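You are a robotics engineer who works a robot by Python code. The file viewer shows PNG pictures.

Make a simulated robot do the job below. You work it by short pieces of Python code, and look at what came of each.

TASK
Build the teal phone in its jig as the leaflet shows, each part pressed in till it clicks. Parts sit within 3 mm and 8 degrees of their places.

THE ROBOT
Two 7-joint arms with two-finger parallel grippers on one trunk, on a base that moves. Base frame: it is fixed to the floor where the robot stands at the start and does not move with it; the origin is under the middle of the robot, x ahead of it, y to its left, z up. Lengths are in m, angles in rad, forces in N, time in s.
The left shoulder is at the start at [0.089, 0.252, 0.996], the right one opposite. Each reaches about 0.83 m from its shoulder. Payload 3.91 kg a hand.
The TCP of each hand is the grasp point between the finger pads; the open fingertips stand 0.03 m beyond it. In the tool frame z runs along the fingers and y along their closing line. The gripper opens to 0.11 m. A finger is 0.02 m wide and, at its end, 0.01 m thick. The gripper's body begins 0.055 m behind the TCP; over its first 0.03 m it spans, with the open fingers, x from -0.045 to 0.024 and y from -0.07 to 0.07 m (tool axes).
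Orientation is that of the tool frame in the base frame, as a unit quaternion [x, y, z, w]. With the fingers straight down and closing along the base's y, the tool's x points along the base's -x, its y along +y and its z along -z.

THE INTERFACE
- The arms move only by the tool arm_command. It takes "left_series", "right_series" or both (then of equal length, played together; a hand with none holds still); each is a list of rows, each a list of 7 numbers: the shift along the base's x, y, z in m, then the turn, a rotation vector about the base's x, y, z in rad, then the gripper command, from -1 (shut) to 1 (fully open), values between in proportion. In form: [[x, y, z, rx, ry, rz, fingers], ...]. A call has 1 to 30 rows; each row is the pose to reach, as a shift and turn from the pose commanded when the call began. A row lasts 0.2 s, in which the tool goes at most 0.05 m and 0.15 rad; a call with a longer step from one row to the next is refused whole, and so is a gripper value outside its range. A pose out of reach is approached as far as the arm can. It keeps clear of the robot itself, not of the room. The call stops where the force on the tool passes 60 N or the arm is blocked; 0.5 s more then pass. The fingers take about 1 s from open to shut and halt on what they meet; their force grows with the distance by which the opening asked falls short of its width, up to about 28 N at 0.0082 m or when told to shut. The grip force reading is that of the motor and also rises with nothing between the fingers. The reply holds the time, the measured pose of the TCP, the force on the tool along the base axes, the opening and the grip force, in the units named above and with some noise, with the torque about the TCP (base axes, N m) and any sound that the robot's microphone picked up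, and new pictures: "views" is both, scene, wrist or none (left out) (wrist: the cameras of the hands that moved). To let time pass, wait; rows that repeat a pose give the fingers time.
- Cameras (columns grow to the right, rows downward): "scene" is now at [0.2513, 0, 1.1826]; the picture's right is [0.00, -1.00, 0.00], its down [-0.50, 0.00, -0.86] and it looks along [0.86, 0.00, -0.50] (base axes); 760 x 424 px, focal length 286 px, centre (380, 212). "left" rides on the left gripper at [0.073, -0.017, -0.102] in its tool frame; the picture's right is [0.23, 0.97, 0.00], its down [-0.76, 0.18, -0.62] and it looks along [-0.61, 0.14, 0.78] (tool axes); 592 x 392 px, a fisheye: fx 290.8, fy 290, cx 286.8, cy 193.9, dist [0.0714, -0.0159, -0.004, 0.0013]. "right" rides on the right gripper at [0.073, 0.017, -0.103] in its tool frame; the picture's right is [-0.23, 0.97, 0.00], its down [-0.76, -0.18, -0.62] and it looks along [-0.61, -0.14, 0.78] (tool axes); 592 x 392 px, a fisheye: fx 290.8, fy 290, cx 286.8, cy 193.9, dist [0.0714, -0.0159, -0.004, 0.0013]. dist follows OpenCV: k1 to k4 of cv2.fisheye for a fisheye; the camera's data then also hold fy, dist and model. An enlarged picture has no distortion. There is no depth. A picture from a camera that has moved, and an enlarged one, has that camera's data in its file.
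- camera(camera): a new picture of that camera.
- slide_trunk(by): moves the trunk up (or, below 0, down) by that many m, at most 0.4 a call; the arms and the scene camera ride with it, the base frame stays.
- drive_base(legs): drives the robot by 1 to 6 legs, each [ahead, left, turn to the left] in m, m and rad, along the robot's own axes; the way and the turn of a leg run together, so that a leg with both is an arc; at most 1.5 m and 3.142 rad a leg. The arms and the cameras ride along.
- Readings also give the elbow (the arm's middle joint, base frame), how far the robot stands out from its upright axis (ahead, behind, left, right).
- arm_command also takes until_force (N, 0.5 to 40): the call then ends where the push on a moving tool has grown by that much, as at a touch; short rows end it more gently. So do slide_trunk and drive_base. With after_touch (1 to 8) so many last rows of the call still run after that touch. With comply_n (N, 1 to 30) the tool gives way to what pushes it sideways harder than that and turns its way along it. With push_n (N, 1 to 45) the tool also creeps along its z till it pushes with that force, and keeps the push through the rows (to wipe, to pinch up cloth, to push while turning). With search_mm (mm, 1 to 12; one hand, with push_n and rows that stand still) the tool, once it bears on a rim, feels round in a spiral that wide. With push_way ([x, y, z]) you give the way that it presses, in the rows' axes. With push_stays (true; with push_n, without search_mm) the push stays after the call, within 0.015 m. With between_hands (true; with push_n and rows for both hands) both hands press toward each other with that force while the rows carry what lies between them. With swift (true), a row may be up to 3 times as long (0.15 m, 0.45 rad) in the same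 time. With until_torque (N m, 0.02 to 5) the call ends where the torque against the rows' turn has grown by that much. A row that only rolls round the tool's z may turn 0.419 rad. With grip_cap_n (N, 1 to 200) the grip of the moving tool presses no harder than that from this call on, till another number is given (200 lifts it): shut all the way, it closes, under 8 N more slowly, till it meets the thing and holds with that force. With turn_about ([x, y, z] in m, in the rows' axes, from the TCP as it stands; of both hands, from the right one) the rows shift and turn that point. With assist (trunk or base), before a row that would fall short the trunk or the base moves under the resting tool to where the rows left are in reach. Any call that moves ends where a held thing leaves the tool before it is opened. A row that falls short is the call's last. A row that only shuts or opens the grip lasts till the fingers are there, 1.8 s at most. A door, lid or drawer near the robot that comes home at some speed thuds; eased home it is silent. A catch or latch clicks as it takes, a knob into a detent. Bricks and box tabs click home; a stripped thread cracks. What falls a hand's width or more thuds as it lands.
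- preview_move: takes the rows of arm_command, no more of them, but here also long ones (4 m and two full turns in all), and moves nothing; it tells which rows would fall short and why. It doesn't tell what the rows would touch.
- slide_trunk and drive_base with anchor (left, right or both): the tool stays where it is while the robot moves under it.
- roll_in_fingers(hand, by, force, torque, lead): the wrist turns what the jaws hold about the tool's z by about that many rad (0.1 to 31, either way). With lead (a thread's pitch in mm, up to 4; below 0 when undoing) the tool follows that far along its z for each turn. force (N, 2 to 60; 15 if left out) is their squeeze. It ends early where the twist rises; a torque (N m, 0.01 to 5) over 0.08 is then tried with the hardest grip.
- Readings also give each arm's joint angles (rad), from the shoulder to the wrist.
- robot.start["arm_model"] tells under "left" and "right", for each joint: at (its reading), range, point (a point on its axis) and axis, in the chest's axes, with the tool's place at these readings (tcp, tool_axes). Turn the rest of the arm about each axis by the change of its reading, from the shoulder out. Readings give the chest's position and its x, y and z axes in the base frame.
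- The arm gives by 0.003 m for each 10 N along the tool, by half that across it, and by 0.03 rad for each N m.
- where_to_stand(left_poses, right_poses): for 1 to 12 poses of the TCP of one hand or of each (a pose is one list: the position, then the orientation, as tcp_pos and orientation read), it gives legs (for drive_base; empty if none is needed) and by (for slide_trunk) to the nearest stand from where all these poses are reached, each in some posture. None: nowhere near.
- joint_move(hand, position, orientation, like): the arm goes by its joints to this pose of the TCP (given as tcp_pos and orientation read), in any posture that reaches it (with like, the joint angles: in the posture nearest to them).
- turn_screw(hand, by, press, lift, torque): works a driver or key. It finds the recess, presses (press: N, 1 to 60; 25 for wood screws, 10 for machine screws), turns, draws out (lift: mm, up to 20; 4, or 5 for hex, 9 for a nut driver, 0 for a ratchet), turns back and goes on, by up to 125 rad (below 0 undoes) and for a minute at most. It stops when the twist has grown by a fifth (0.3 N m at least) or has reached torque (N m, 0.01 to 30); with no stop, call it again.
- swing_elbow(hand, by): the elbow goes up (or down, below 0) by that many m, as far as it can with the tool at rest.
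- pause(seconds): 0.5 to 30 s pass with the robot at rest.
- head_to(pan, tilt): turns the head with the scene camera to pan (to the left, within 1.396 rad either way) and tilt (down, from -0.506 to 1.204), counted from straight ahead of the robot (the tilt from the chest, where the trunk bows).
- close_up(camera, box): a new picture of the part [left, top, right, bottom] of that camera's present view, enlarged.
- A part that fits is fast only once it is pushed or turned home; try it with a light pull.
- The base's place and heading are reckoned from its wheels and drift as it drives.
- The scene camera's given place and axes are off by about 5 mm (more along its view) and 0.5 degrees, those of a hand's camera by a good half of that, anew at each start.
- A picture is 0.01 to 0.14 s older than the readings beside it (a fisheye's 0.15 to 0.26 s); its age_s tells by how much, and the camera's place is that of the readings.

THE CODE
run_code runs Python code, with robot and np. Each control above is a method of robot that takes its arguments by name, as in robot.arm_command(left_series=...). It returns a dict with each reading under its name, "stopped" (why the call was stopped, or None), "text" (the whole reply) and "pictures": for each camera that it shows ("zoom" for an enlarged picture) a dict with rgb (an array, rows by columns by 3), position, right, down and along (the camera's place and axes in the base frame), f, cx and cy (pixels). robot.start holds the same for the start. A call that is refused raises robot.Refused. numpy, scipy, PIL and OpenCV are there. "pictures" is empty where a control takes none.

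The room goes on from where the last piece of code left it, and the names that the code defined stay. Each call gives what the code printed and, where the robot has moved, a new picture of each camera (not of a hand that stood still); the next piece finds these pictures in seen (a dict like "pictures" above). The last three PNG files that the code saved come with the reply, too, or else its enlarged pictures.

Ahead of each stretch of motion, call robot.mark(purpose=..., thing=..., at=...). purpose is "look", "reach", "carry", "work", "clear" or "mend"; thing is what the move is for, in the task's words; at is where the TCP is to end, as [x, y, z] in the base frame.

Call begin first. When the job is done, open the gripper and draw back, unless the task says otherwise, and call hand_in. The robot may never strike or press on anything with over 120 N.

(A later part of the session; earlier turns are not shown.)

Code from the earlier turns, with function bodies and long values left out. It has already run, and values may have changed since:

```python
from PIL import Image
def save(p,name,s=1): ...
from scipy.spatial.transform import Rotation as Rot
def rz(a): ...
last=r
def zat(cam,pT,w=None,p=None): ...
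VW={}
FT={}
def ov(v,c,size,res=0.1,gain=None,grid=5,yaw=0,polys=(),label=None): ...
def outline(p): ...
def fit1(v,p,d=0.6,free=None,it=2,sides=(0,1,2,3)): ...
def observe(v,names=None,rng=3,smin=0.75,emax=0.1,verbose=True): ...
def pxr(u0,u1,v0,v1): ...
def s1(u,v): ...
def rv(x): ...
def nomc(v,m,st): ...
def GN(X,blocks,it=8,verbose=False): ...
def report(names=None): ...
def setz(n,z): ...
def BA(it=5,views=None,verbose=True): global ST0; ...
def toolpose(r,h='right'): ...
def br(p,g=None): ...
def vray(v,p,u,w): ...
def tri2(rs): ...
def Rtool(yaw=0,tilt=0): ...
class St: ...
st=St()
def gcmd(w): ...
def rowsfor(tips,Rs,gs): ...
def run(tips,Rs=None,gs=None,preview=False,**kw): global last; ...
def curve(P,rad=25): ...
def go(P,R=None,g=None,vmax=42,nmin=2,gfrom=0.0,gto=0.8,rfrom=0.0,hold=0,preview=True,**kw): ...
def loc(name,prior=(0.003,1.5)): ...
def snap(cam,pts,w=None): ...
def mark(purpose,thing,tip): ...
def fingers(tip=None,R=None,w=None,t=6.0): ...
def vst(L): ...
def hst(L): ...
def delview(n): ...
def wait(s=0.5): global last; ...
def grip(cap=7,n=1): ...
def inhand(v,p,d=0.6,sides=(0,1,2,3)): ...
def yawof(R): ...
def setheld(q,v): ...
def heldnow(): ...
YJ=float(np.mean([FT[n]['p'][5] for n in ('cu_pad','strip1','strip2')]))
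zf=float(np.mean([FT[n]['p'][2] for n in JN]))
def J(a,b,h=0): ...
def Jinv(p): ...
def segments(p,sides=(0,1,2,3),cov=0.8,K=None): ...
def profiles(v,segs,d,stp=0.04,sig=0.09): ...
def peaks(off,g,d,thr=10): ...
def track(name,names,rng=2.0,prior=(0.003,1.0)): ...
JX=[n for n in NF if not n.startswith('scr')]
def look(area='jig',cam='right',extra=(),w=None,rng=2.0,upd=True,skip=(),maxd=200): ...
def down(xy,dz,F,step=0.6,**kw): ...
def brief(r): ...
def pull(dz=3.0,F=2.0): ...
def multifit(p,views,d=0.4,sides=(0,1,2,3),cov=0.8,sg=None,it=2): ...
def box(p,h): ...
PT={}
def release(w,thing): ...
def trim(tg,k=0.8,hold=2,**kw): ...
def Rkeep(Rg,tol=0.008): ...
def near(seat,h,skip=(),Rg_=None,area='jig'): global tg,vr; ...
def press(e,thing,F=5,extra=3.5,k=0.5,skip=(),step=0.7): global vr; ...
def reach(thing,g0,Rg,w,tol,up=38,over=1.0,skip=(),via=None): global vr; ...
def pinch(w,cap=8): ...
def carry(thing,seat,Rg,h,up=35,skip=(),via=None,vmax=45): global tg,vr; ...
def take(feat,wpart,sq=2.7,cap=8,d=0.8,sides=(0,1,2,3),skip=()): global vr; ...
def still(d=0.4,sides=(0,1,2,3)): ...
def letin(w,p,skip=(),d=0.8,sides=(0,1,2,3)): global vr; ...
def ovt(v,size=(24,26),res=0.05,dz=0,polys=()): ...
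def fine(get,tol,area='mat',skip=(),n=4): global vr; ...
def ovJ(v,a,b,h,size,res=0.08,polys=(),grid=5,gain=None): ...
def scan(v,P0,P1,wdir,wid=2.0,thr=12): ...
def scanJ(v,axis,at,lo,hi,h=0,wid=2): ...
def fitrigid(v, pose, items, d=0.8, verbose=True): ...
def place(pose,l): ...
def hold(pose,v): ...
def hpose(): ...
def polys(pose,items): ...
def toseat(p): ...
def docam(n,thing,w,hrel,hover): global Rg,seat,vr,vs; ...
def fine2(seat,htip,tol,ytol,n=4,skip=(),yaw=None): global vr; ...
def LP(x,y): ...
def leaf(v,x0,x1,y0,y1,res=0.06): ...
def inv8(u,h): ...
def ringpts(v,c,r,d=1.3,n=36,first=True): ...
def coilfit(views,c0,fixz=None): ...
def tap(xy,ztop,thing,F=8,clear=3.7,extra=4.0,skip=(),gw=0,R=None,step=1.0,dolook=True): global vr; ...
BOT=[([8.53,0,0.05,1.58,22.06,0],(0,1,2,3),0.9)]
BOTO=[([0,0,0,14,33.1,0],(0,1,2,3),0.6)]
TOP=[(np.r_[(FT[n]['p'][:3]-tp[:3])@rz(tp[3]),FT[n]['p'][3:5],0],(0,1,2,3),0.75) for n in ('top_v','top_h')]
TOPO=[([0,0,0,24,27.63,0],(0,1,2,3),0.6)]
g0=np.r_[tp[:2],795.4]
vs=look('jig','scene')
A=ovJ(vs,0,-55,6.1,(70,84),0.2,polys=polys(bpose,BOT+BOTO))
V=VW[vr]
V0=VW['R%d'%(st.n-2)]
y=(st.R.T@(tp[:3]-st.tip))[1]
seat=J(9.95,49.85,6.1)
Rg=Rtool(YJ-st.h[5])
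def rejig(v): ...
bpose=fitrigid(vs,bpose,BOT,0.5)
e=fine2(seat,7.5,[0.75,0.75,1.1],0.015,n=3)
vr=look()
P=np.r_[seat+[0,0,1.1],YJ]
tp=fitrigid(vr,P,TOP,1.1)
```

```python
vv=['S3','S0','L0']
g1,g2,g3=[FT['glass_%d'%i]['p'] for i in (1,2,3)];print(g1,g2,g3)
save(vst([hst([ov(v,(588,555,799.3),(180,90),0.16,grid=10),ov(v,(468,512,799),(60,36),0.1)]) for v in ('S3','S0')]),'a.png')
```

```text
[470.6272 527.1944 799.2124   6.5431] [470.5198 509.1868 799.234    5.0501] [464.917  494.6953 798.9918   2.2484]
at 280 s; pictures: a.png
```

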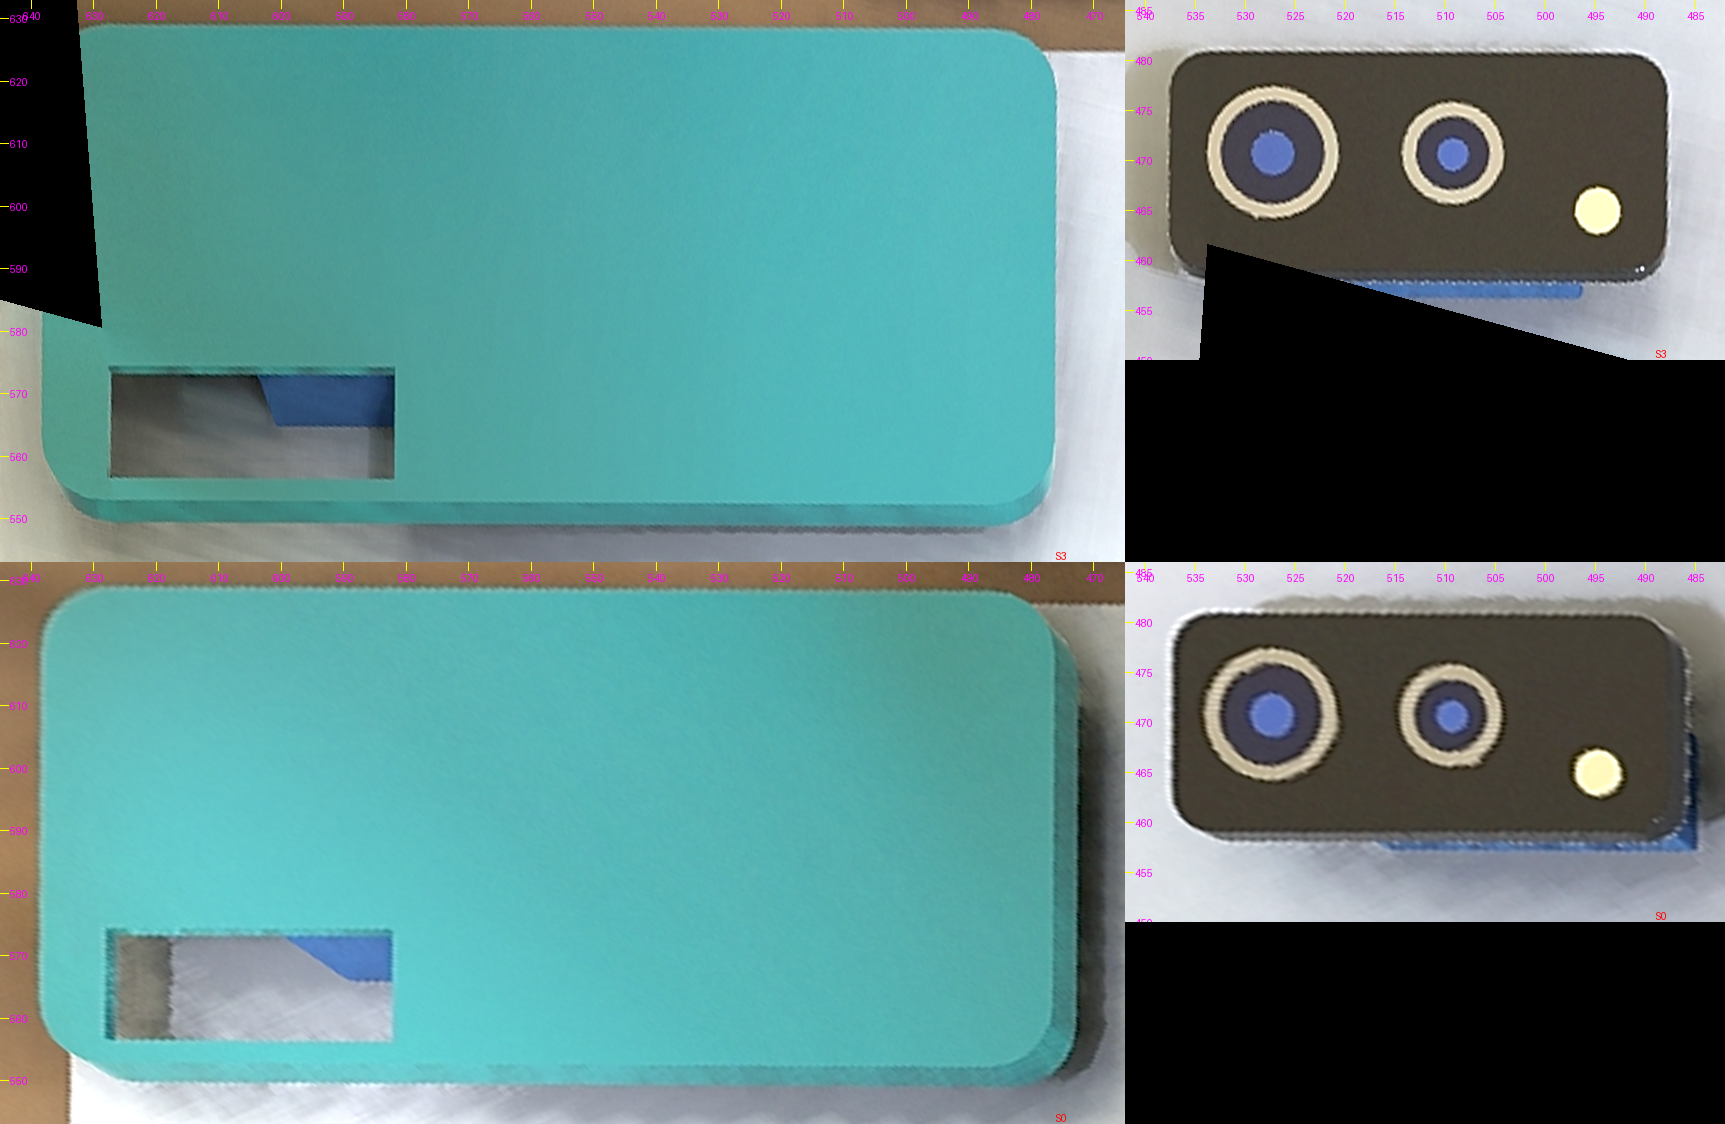

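```python
bk=multifit([590.3,557.3,799.6,38,81.05,-0.005],vv,0.5,cov=0.7,sg=[2,2,1,0.05,0.05,0.05])
wn=multifit([565.2,604.8,799.6,9,22.85,-0.005],vv,0.5,cov=0.8)
FT['back_o']=dict(p=bk,ref='S3',cov=0.7);FT['back_w']=dict(p=wn,ref='S3')
wl=(wn[:3]-bk[:3])@rz(bk[5]);print('window',wl)
BACK=[([0,0,0,38,81.05,0],(0,1,2),0.75),(np.r_[wl[:2],0,wn[3:5],0],(0,1,2,3),0.8)]
Rg=Rtool(-np.pi/2+bk[5]);g0=np.r_[bk[:2],796.9]
reach('back cover',g0,Rg,88,[1.6,4,1.1],over=0.4,up=42)
for n in JX: FT[n]['jig']=False
vs=look('jig','scene',extra=[tuple(J(a,b,5)) for a in (-35,35) for b in (-75,0,75)]);P=np.r_[J(9.6,49.6,6.1),YJ];tp=fitrigid(vs,P,TOP,0.9);print('wide cover at',Jinv(tp))
rejig(vs)
VW[vr]['tiles']+= [zat('right',st.tip+[0,40,0],300),zat('right',st.tip+[0,-40,0],260)];kp=fitrigid(vr,bk[[0,1,2,5]],BACK,0.5)
save(vst([ovJ(vs,0,0,6,(190,100),0.14,grid=10),ov(vr,bk[:3],(190,110),0.25,grid=10,polys=fingers()+polys(kp,BACK))]),'a.png')
```

```text
[590.266 557.086 799.661  38.056  81.012  -0.005] 107 0.028
[564.983 604.632 799.705   8.957  22.904  -0.006] 45 0.024
window [-25.5181  47.42     0.0442]
t 284.0 tipread [589.1 556.9 797.3] F [ 0.6 -0.5 -0.3] mean [-0. -0. -0.] Tq [-0.01  0.01  0.03] w 88.3 gf 0.0 {}
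R181 (34, 86, 0.038) tip [589.02 557.25 796.14] -exp [-1.24  0.17 -1.16] rot [-3.2 -1.5  0.7] -read [-0.1  0.3 -1.2]
to go [ 1.24 -0.17  0.76]
S182 (109, 116, 0.023)
pose [359.047 417.968 806.118  -0.017] change [-0.146  0.026  0.    -0.011] inliers 22 / 22
wide cover at [ 9.4538 49.6247  6.1   ]
(109, 116, 0.023)
pose [348.981 368.357 805.789  -0.001] change [-0.049 -0.292  0.    -0.001] inliers 78 / 91
pose [590.192 556.881 799.661  -0.006] change [-0.074 -0.205  0.    -0.001] inliers 31 / 42
at 284 s; pictures: scene, right, a.png
```

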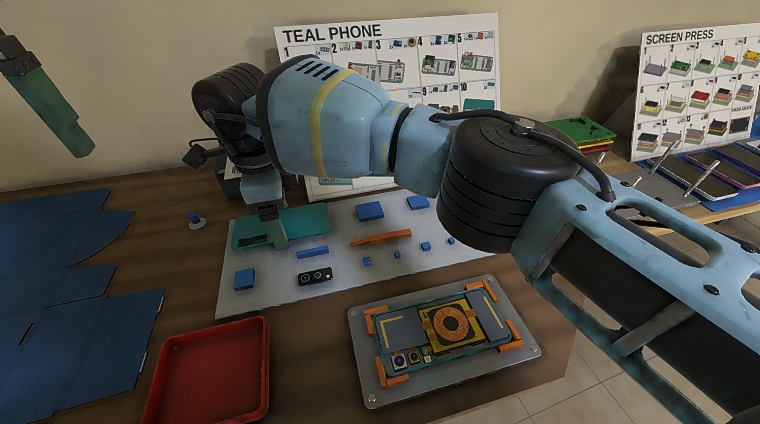

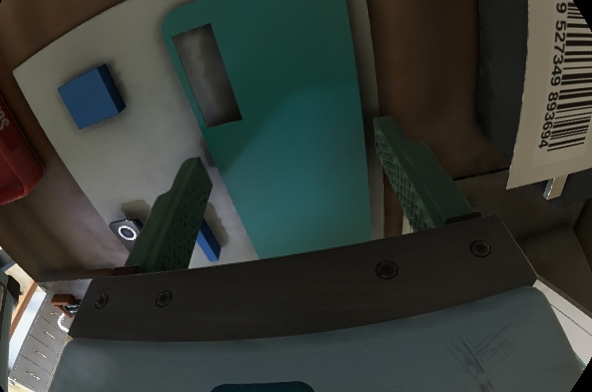

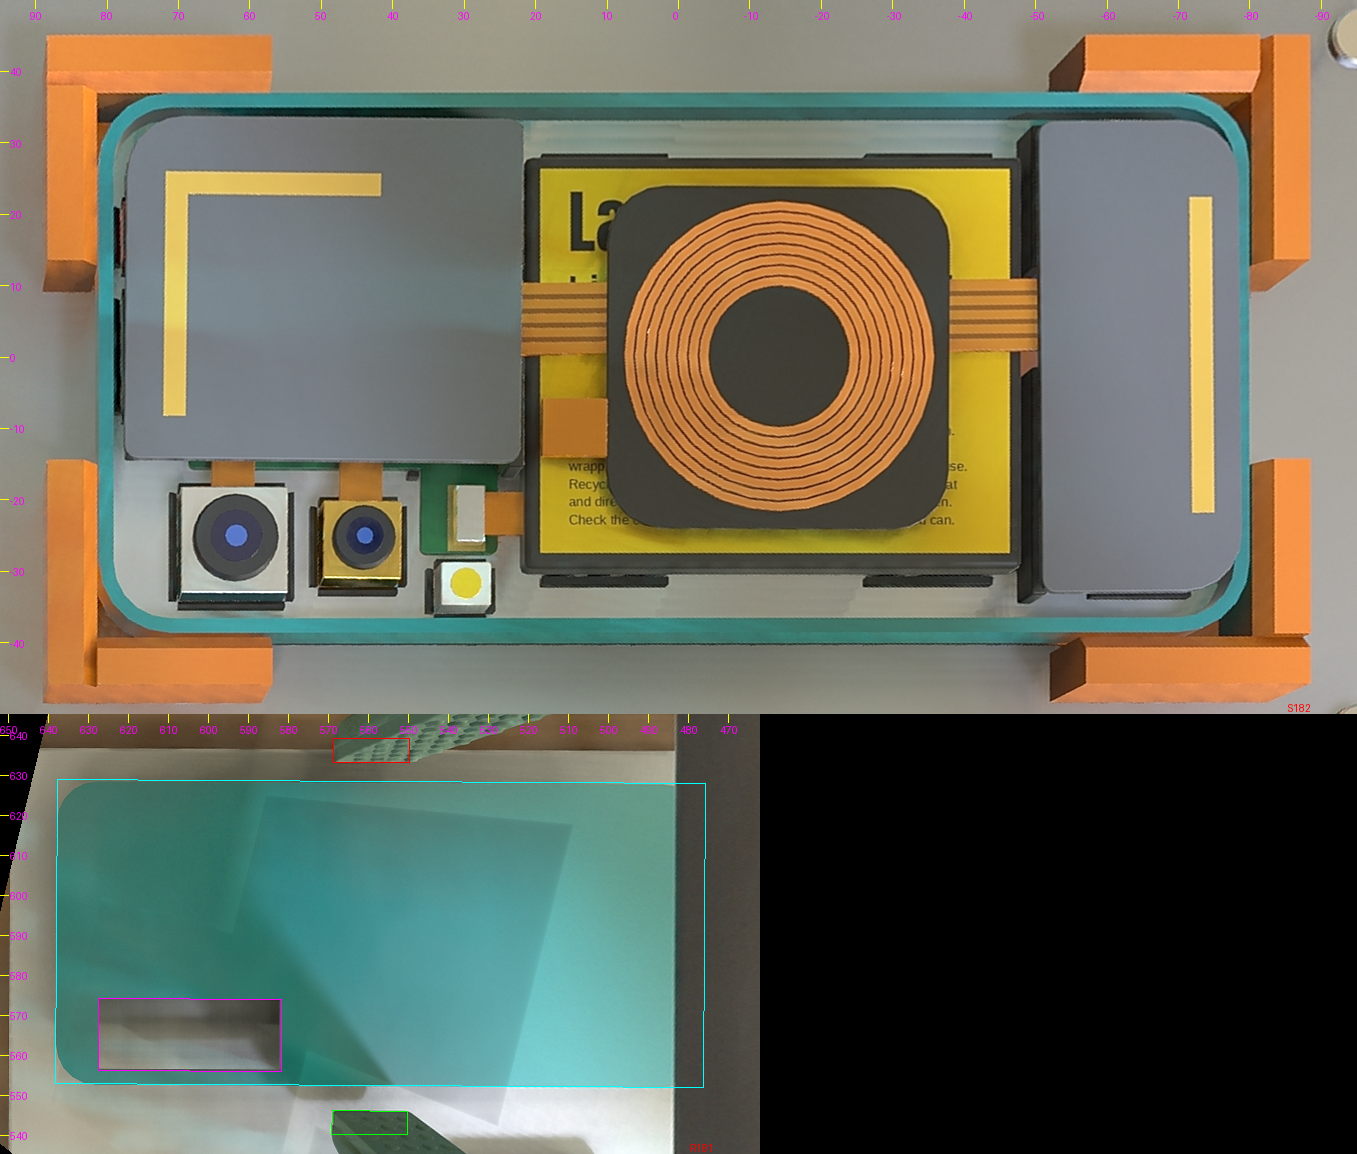

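```python
V0=VW[vr]
pinch(72,13)
vr=look('mat',skip=('back_o','back_w'),upd=False);V=VW[vr]
for k in ('R','t','tip','Rt'): V[k]=V0[k].copy()
def backtiles(): VW[vr]['tiles']+=[zat('right',st.tip+[0,40,0],300),zat('right',st.tip+[0,-40,0],260),zat('right',st.tip+[-25,47,3],150)]
backtiles();kp[0]=st.tip[0]+0.08;kp=fitrigid(vr,kp,BACK,0.7);hold(kp,vr)
FT['back_o']['gone']=FT['back_w']['gone']=True
save(ov(vr,kp[:3],(190,110),0.3,grid=10,polys=polys(kp,BACK)),'a.png')
assert 74.5<last['right_grip_width']*1000<76.8 and last['right_grasp_force']>6
for n in list(FT):
    if FT[n].get('jig') and n!='rim': FT[n]['gone']=True
for n in JX: FT[n]['jig']=True;FT[n]['w']=1;FT[n]['gone']=False
FT['rim']['sides']=(1,)
seat=J(0,-0.04,7.45);Rg=Rtool(YJ-st.h[5])
e=carry('back cover',seat,Rg,6.5,up=40,vmax=40)
backtiles();kp=fitrigid(vr,hpose(),BACK,0.6)
save(ovJ(vr,0,20,6,(170,110),0.2,grid=10,polys=polys(kp,BACK)+[outline(FT[n]['p']) for n in JX]),'a.png')
```

```text
t 285.2 tipread [589.1 556.9 797.3] F [0.4 0.1 0. ] mean [0.2 0.1 0.2] Tq [0.   0.04 0.02] w 75.4 gf 10.6 {}
R183 (21, 36, 0.008) tip [589.59 557.47 797.03] -exp [0.57 0.21 0.88] rot [ 0.4 -2.5 -1.5] -read [ 0.5  0.5 -0.3]
pose [589.248 556.917 799.661  -0.005] change [0.145 0.036 0.    0.001] inliers 30 / 42
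in tool [-0.347  0.232 -3.518  1.57 ]
t 288.9 tipread [350.7 369.8 812.7] F [ 0.3 -0.6 -1.1] mean [-0.1 -0.1 -0.3] Tq [0.01 0.03 0.03] w 74.8 gf 10.6 {}
R184 (27, 72, 0.023) tip [349.91 368.57 811.79] -exp [ 0.84 -0.14  1.34] rot [ 8.4  1.8 -1.6] -read [-0.8 -1.2 -0.9]
to go [-0.84  0.17 -7.84]
pose [349.94  368.311 815.303  -0.008] change [-0.203  0.119  0.    -0.   ] inliers 34 / 40
at 289 s; pictures: scene, right, a.png
```

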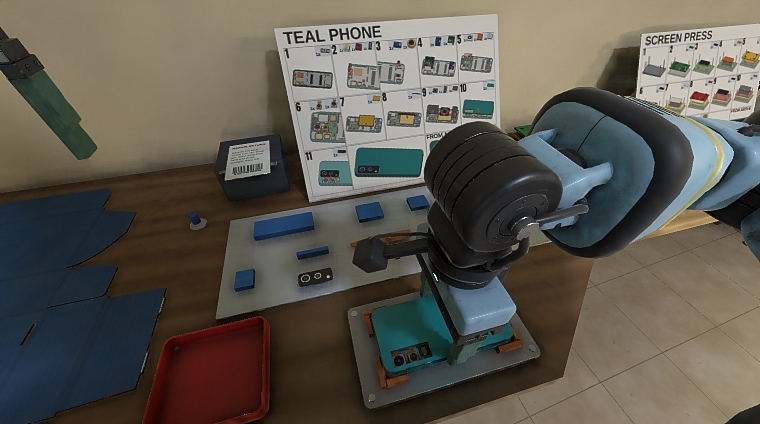

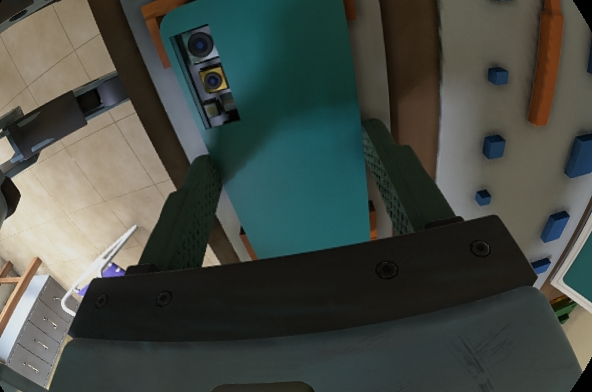

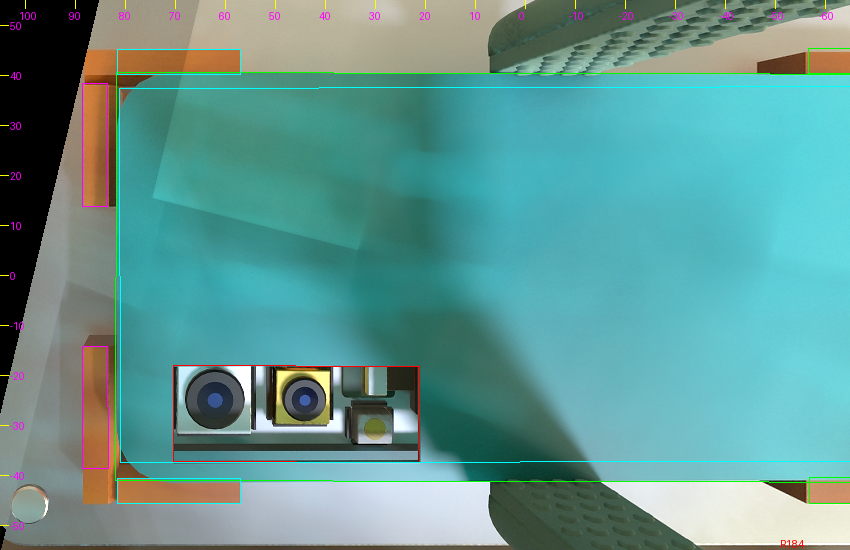

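```python
import inspect
pr=robot.camera(camera='right')['pictures']['right'];ps=robot.camera(camera='scene')['pictures']['scene']
save(np.array(Image.fromarray(pr['rgb']).resize((1184,784),Image.LANCZOS)),'a.png')
z=zat('scene',J(0,0,10),130);save(z['rgb'],'b.png')
```

```text
at 289 s; pictures: a.png, b.png
```

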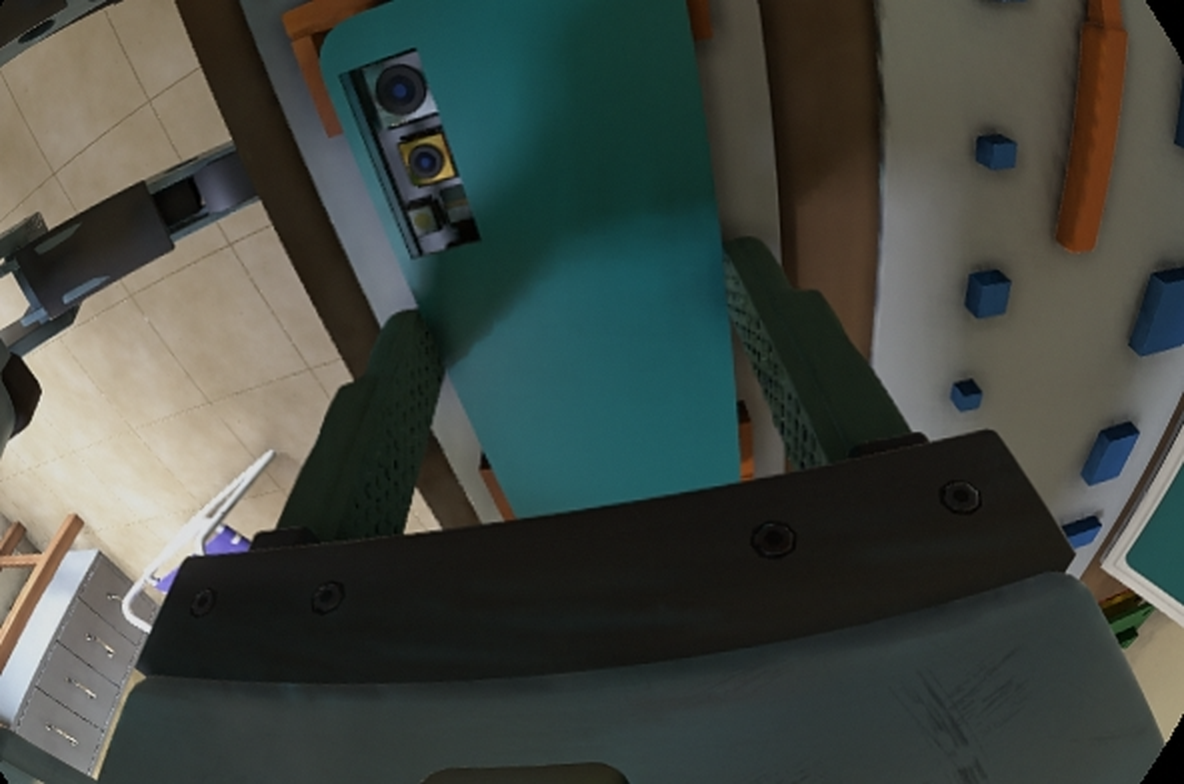

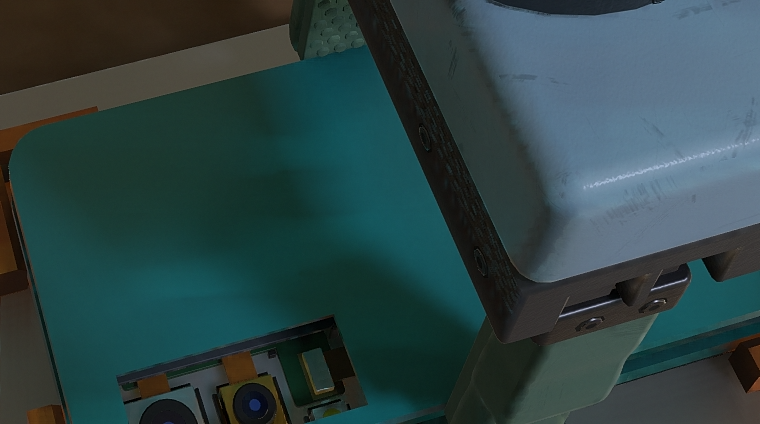

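```python
for n in ('cam1_in','cam2_in','flash_in'): print(n,FT[n]['p'].round(2),Jinv(FT[n]['p'][:3]).round(2));FT[n]['gone']=False
print(JX,FT['rim'])
vr=look();backtiles()
for dz in (2.6,3.0,3.5):
    k=fitrigid(vr,np.r_[kp[:2],st.tip[2]+dz,kp[3]],BACK,0.8)
save(ovJ(vr,0,45,7.45,(100,100),0.12,polys=polys(k,BACK)+[outline(FT[n]['p']) for n in ('cam1_in','cam2_in','flash_in')]+[outline(FT[n]['p']) for n in JX]),'a.png')
```

```text
cam1_in [324.7  430.43 805.97   1.52] [-24.97  61.88   5.95]
cam2_in [324.61 412.42 805.97   1.11] [-24.95  43.87   5.95]
flash_in [318.2  398.02 804.59   2.18] [-31.27  29.44   4.57]
['oh11', 'ov11', 'oh1-1', 'ov1-1', 'oh-11', 'ov-11', 'oh-1-1', 'ov-1-1', 'rim'] {'p': array([348.9907, 368.3584, 803.9576,  38.0211,  81.0559,  -0.0044]), 'ref': 'R1', 'sides': (1,), 'cov': 0.72, 'jig': True, 'w': 1, 'gone': False}
R185 (62, 108, 0.051) tip [350.18 368.55 811.98] -exp [ 0.27 -0.03  0.19] rot [ 2.2 -0.2  1.4] -read [-0.6 -1.2 -0.7]
pose [350.004 368.468 814.583  -0.   ] change [0.064 0.157 0.    0.007] inliers 25 / 37
pose [350.186 368.357 814.983  -0.004] change [0.246 0.045 0.    0.004] inliers 25 / 41
pose [350.196 368.283 815.483  -0.006] change [ 0.255 -0.028  0.     0.002] inliers 33 / 40
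at 289 s; pictures: a.png
```

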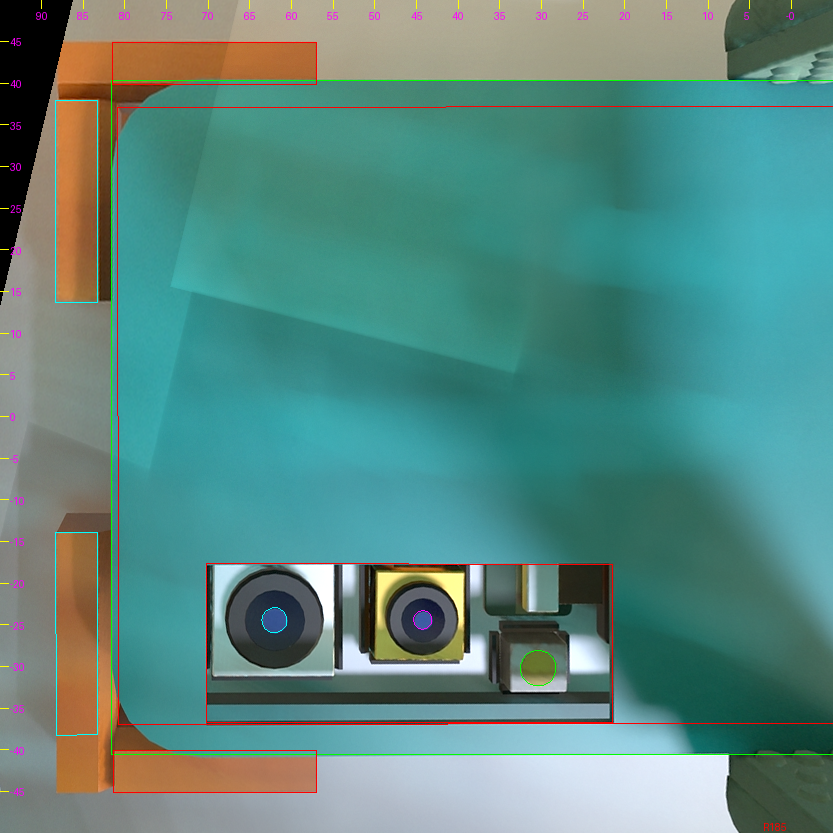

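```python
hold(k,vr);seat=J(-0.05,-0.05,7.45)
print([ (n,round(FT[n]['p'][2]-zf,2)) for n in JX])
e=fine2(seat,6.8,[0.5,0.5,1.0],0.006,n=1)
backtiles();k=fitrigid(vr,hpose(),BACK,0.6);print(Jinv(k[:3]).round(2),k[3]-YJ)
save(ovJ(vr,0,45,7.45,(100,100),0.12,polys=polys(k,BACK)+[outline(FT[n]['p']) for n in ('cam1_in','cam2_in','flash_in')]+[outline(FT[n]['p']) for n in JX]),'a.png')
```

```text
in tool [-0.225  0.011 -3.503  1.57 ]
[('oh11', np.float64(6.0)), ('ov11', np.float64(6.0)), ('oh1-1', np.float64(6.0)), ('ov1-1', np.float64(6.0)), ('oh-11', np.float64(6.0)), ('ov-11', np.float64(6.0)), ('oh-1-1', np.float64(6.0)), ('ov-1-1', np.float64(6.0)), ('rim', np.float64(3.94))]
t 290.0 tipread [349.3 370.  807.2] F [-0.1 -0.   0.1] mean [ 0.3 -0.4 -0.2] Tq [-0.03 -0.03  0.  ] w 74.8 gf 10.6 {}
R186 (41, 108, 0.039) tip [348.44 369.66 806.78] -exp [-0.8   1.05 -0.04] rot [-7.6 -2.6  0.9] -read [-0.9 -0.3 -0.4]
to go [ 0.808 -1.077  0.041 -0.001]
pose [348.54  369.39  810.28   -0.005] change [ 0.098 -0.038  0.    -0.   ] inliers 36 / 41
[-0.77  0.99 10.26] 0.0006396914226377993
at 290 s; pictures: scene, right, a.png
```

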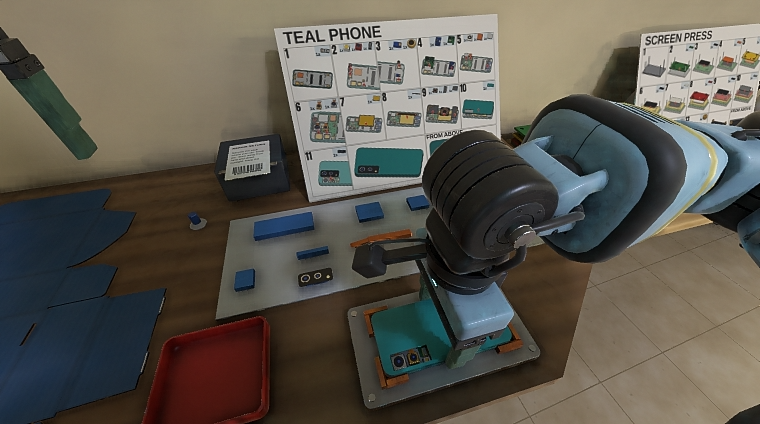

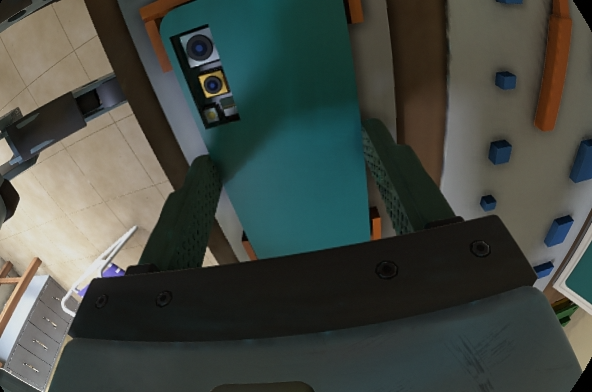

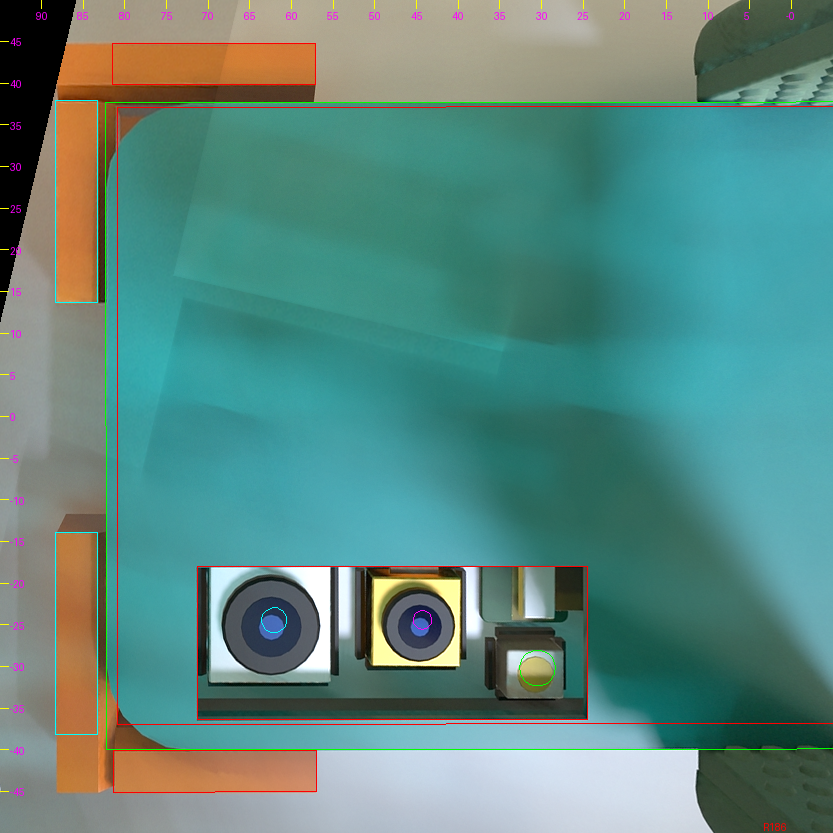

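```python
FT['rim']['gone']=True
print({n:(FT[n]['sides'],Jinv(FT[n]['p'][:3]).round(1)) for n in JX})
# rings of the cameras from the well tracked view R185
for n,r0 in (('cam1_in',5.7),('cam2_in',4.2)):
    q,ob,er=fit1('R185',np.r_[FT[n]['p'][:3],r0],0.4);print(n,q.round(2),len(ob),er,(q[:2]-FT[n]['p'][:2]).round(2))
```

```text
{'oh11': ((0, 2, 3), array([42.5, 69.2,  6. ])), 'ov11': ((1, 2, 3), array([25.8, 85.9,  6. ])), 'oh1-1': ((0, 1, 2), array([ 42.6, -69.2,   6. ])), 'ov1-1': ((1, 2, 3), array([ 26. , -85.9,   6. ])), 'oh-11': ((0, 2, 3), array([-43.3,  69.1,   6. ])), 'ov-11': ((0, 1, 3), array([-26.6,  85.8,   6. ])), 'oh-1-1': ((0, 1, 2), array([-43.2, -69.2,   6. ])), 'ov-1-1': ((0, 1, 3), array([-26.5, -86. ,   6. ])), 'rim': ((1,), array([-0.3, -0. ,  3.9]))}
cam1_in [324.62 430.41 805.97   5.83] 10 0.1227632265990553 [-0.08 -0.01]
cam2_in [324.54 412.31 805.97   4.17] 12 0.13841014135922025 [-0.07 -0.11]
at 290 s; pictures: none, as the robot has not moved
```

```python
for n,r0 in (('cam1',5.83),('cam2',4.17)):
    FT[n+'_ring']=dict(p=np.r_[FT[n+'_in']['p'][:2],zf+5.85,r0],ref='R185',jig=True,w=1.0,gone=False)
st.R=rv(np.array([7.6,2.6,-0.9])/1000)@st.R
vr=look();backtiles();k=fitrigid(vr,hpose(),BACK,0.6);print(Jinv(k[:3]).round(2),k[3]-YJ)
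LM=['cam1_in','cam2_in','flash_in','cam1_ring','cam2_ring']+JX[:-1]
a=ovJ(vr,0,45,7.45,(100,100),0.12,polys=polys(k,BACK)+[outline(FT[n]['p']) for n in LM])
save(a,'a.png')
vs=look(cam='scene',extra=[J(x,y,8) for x in (-36,0,36) for y in (-78,-40,40,78)])
k2=fitrigid(vs,k,BACK,0.6);print(Jinv(k2[:3]).round(2),k2[3]-YJ)
save(ovJ(vs,0,0,7.45,(110,190),0.14,polys=polys(k2,BACK)+[outline(FT[n]['p']) for n in LM]),'b.png')
```

```text
R187 (57, 124, 0.059) tip [349.45 369.49 807.28] -exp [ 1.02 -0.18  0.5 ] rot [-1.  -1.2 -0.8] -read [ 0.2 -0.5  0.1]
pose [349.515 369.223 810.78   -0.007] change [ 0.053 -0.006  0.     0.   ] inliers 33 / 41
[ 0.21  0.82 10.76] -0.0006134579198823062
S188 (71, 124, 0.063)
pose [348.868 369.171 810.78   -0.007] change [-0.648 -0.052  0.    -0.   ] inliers 27 / 35
[-0.44  0.77 10.76] -0.000901081214130575
at 290 s; pictures: a.png, b.png
```

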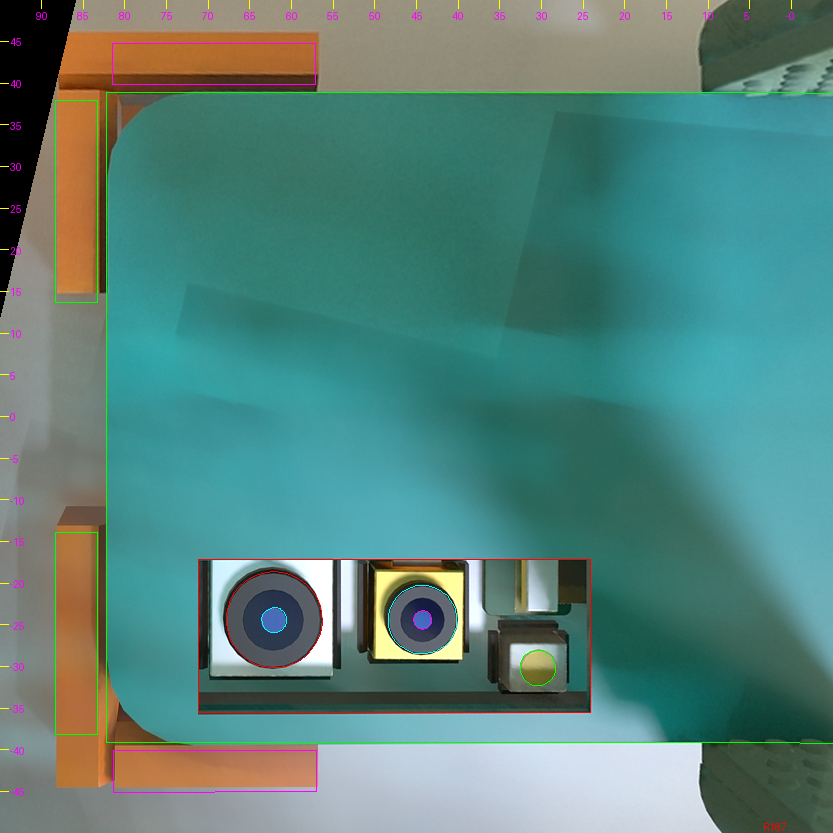

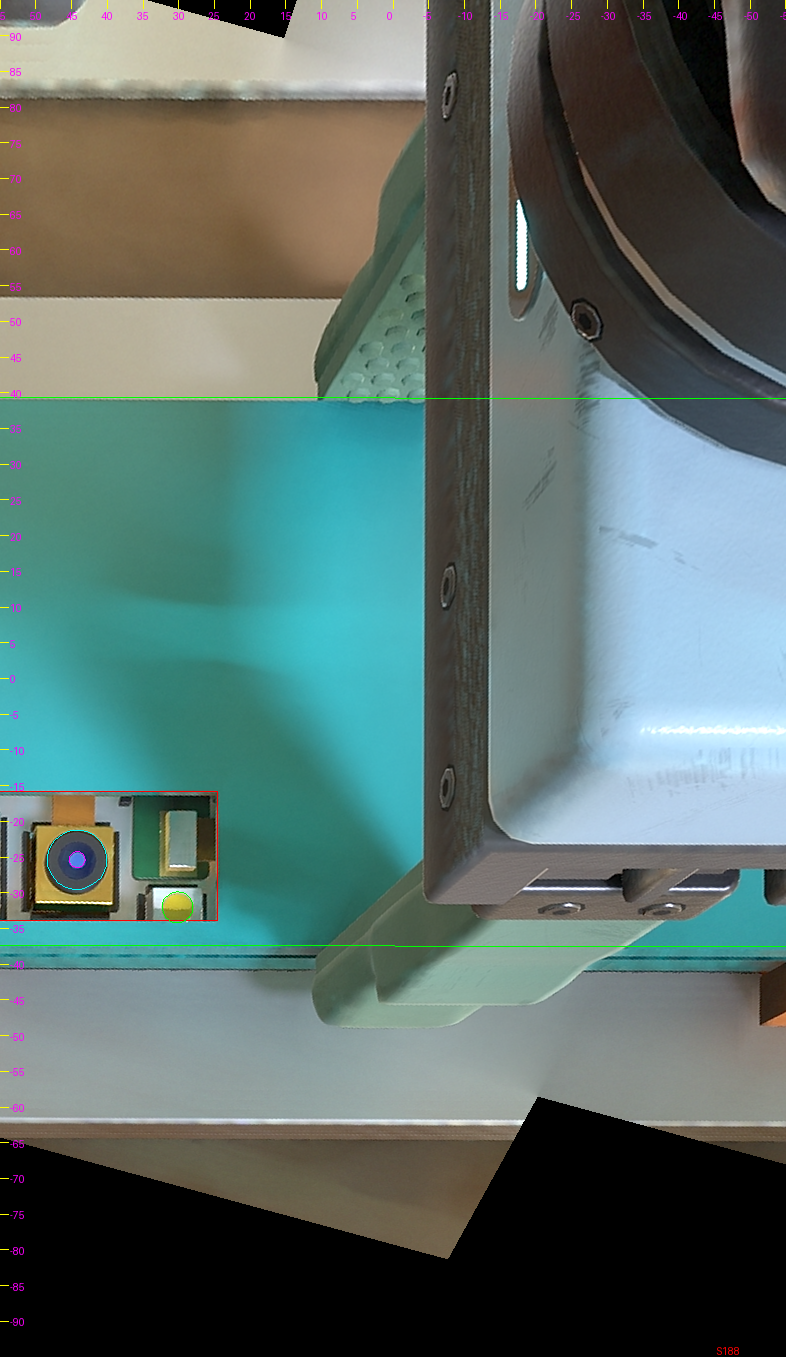

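```python
tgt=st.tip[:2]+np.array([0.1,-0.85])
mark('work','back cover',np.r_[tgt,zf+3.95])
r=down(tgt,7.5,11,step=0.7)
vr=look();backtiles();k=fitrigid(vr,hpose(),BACK,0.6);print(Jinv(k[:3]).round(2),k[3]-YJ,Jinv(st.tip).round(2))
save(ovJ(vr,0,45,7.45,(100,100),0.12,polys=polys(k,BACK)+[outline(FT[n]['p']) for n in LM]),'a.png')
```

```text
t 292.6 tipread [349.9 367.8 803.9] F [-0.1 -0.2  0. ] mean  Tq [ 0.08 -0.03  0.01] w 74.8 gf 10.5 {'stopped': 'stopped in row 10 (right hand): the force on the tool changed by as much as was asked', 'heard': 'snap'}
R189 (66, 124, 0.054) tip [349.13 368.41 804.33] -exp [-0.89  1.19  0.35] rot [-13.   -4.3   2.5] -read [-0.8  0.6  0.4]
pose [349.363 368.359 807.83   -0.007] change [ 0.24   0.159  0.    -0.002] inliers 27 / 40
[ 0.06 -0.04  7.81] -0.0006790819980275068 [-0.17  0.01  4.31]
at 293 s; pictures: scene, a.png
```

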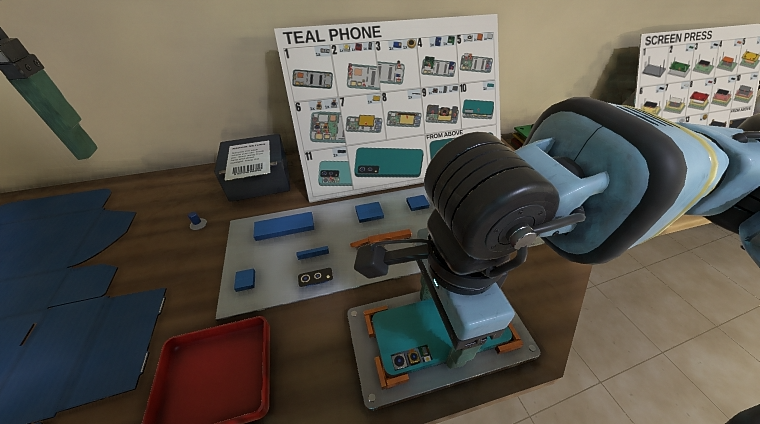

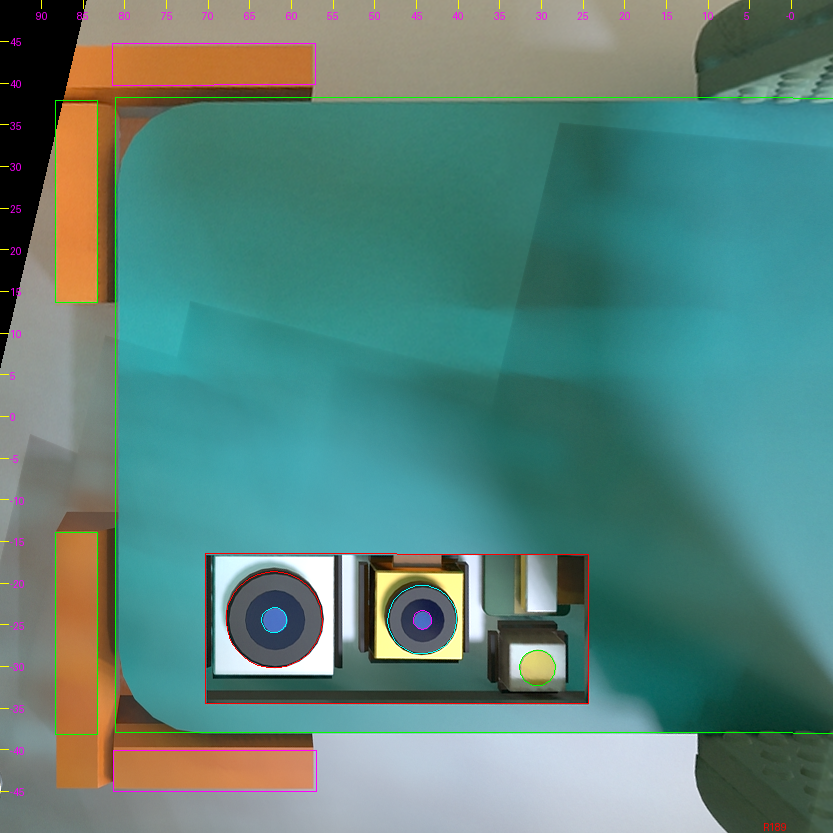

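```python
Rr,tr=toolpose(last)
print('st.R vs read',(Rot.from_matrix(st.R@Rr.T).as_rotvec()*1000).round(1),'read vs vertical',(Rot.from_matrix(Rr@Rtool(yawof(Rr)).T).as_rotvec()*1000).round(1),yawof(Rr),yawof(st.R))
z1=zat('scene',J(-38,60,4),64);z2=zat('scene',J(-38,-55,4),64)
save(vst([z1['rgb'],z2['rgb']]),'a.png')
z3=robot.close_up(camera='scene',box=[300,130,430,205])['pictures']['zoom']
z4=zat('scene',[470,512.6,799],60)
save(vst([z3['rgb'],z4['rgb']]),'b.png')
```

```text
st.R vs read [-11.2  -1.2  -0.8] read vs vertical [ 7.8 -2.7 -0. ] -1.5738958847466236 -1.574693073501496
at 293 s; pictures: a.png, b.png
```

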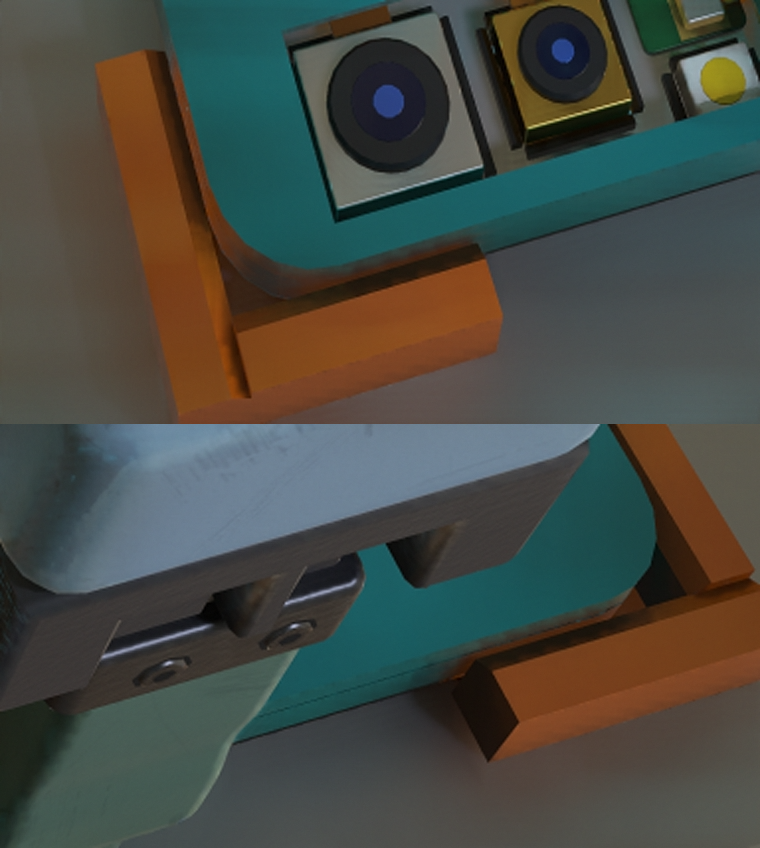

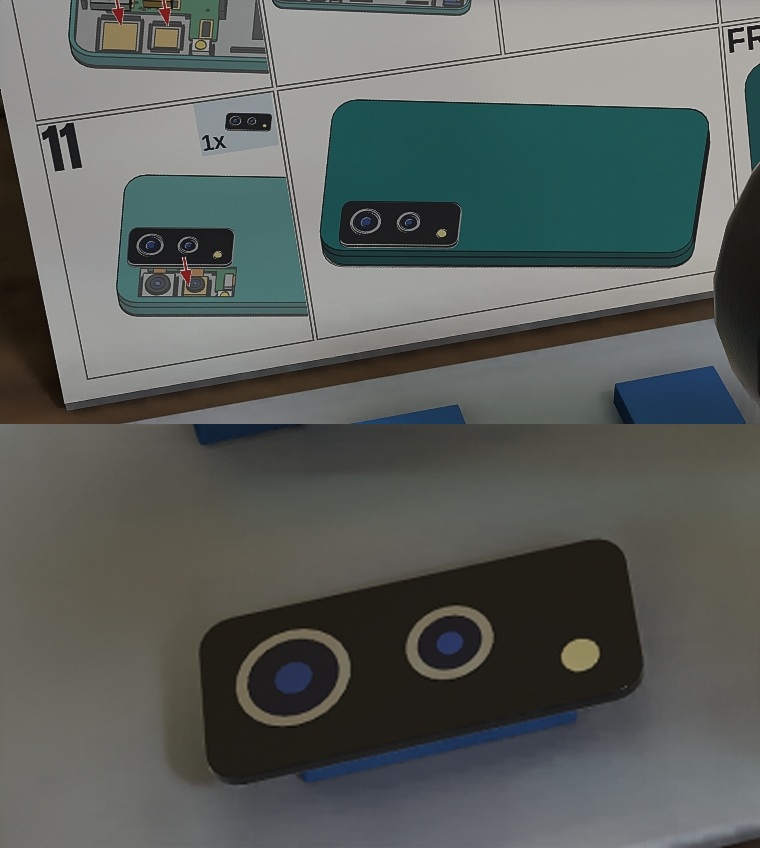

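```python
print({n:FT[n]['p'].round(2) for n in FT if n.startswith(('st_','glass'))})
vs=look('mat',cam='scene',extra=[(470,512.6,799),(470,590,796),(520,505,796),(570,540,796)],w=80)
for n in ('glass_1','glass_2','glass_3'):
    q,ob,er=fit1(vs,FT[n]['p'],0.6);print(n,(q-FT[n]['p']).round(2),len(ob),round(er,3))
q,ob,er=fit1(vs,[470,512.6,799.2,11,25,-0.006],0.8);print(q.round(3),len(ob),er)
save(ov(vs,[510,520,796.15],(170,220),0.2,grid=10,polys=[outline(q)]+[outline(FT[n]['p']) for n in FT if n.startswith(('st_','glass'))]),'a.png')
save(ov(vs,[470,512.6,799.2],(36,64),0.06,gain=3,polys=[outline(q)]),'b.png')
```

```text
{'glass_1': array([470.63, 527.19, 799.21,   6.54]), 'glass_2': array([470.52, 509.19, 799.23,   5.05]), 'glass_3': array([464.92, 494.7 , 798.99,   2.25]), 'st_big': array([587.93, 152.19, 795.91,  22.01,   8.36,  -0.  ]), 'st_mid': array([587.97,  94.22, 795.9 ,  12.7 ,   7.42,  -0.01]), 'st_sub': array([483.82, 287.65, 795.81,   4.55,   3.89,  -0.01]), 'st_r1': array([582.59,  48.57, 795.98,   3.83,  10.89,  -0.01]), 'st_r2': array([538.7 ,  48.96, 796.19,   3.79,  10.95,  -0.01])}
S190 (108, 210, 0.053)
glass_1 [-0.01  0.    0.   -0.02] 12 0.007
glass_2 [-0.01  0.01  0.   -0.02] 12 0.012
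glass_3 [-0.01  0.03  0.   -0.01] 12 0.02
[469.615 512.647 799.2    11.035  24.895  -0.006] 12 0.013368483738002514
at 293 s; pictures: a.png, b.png
```

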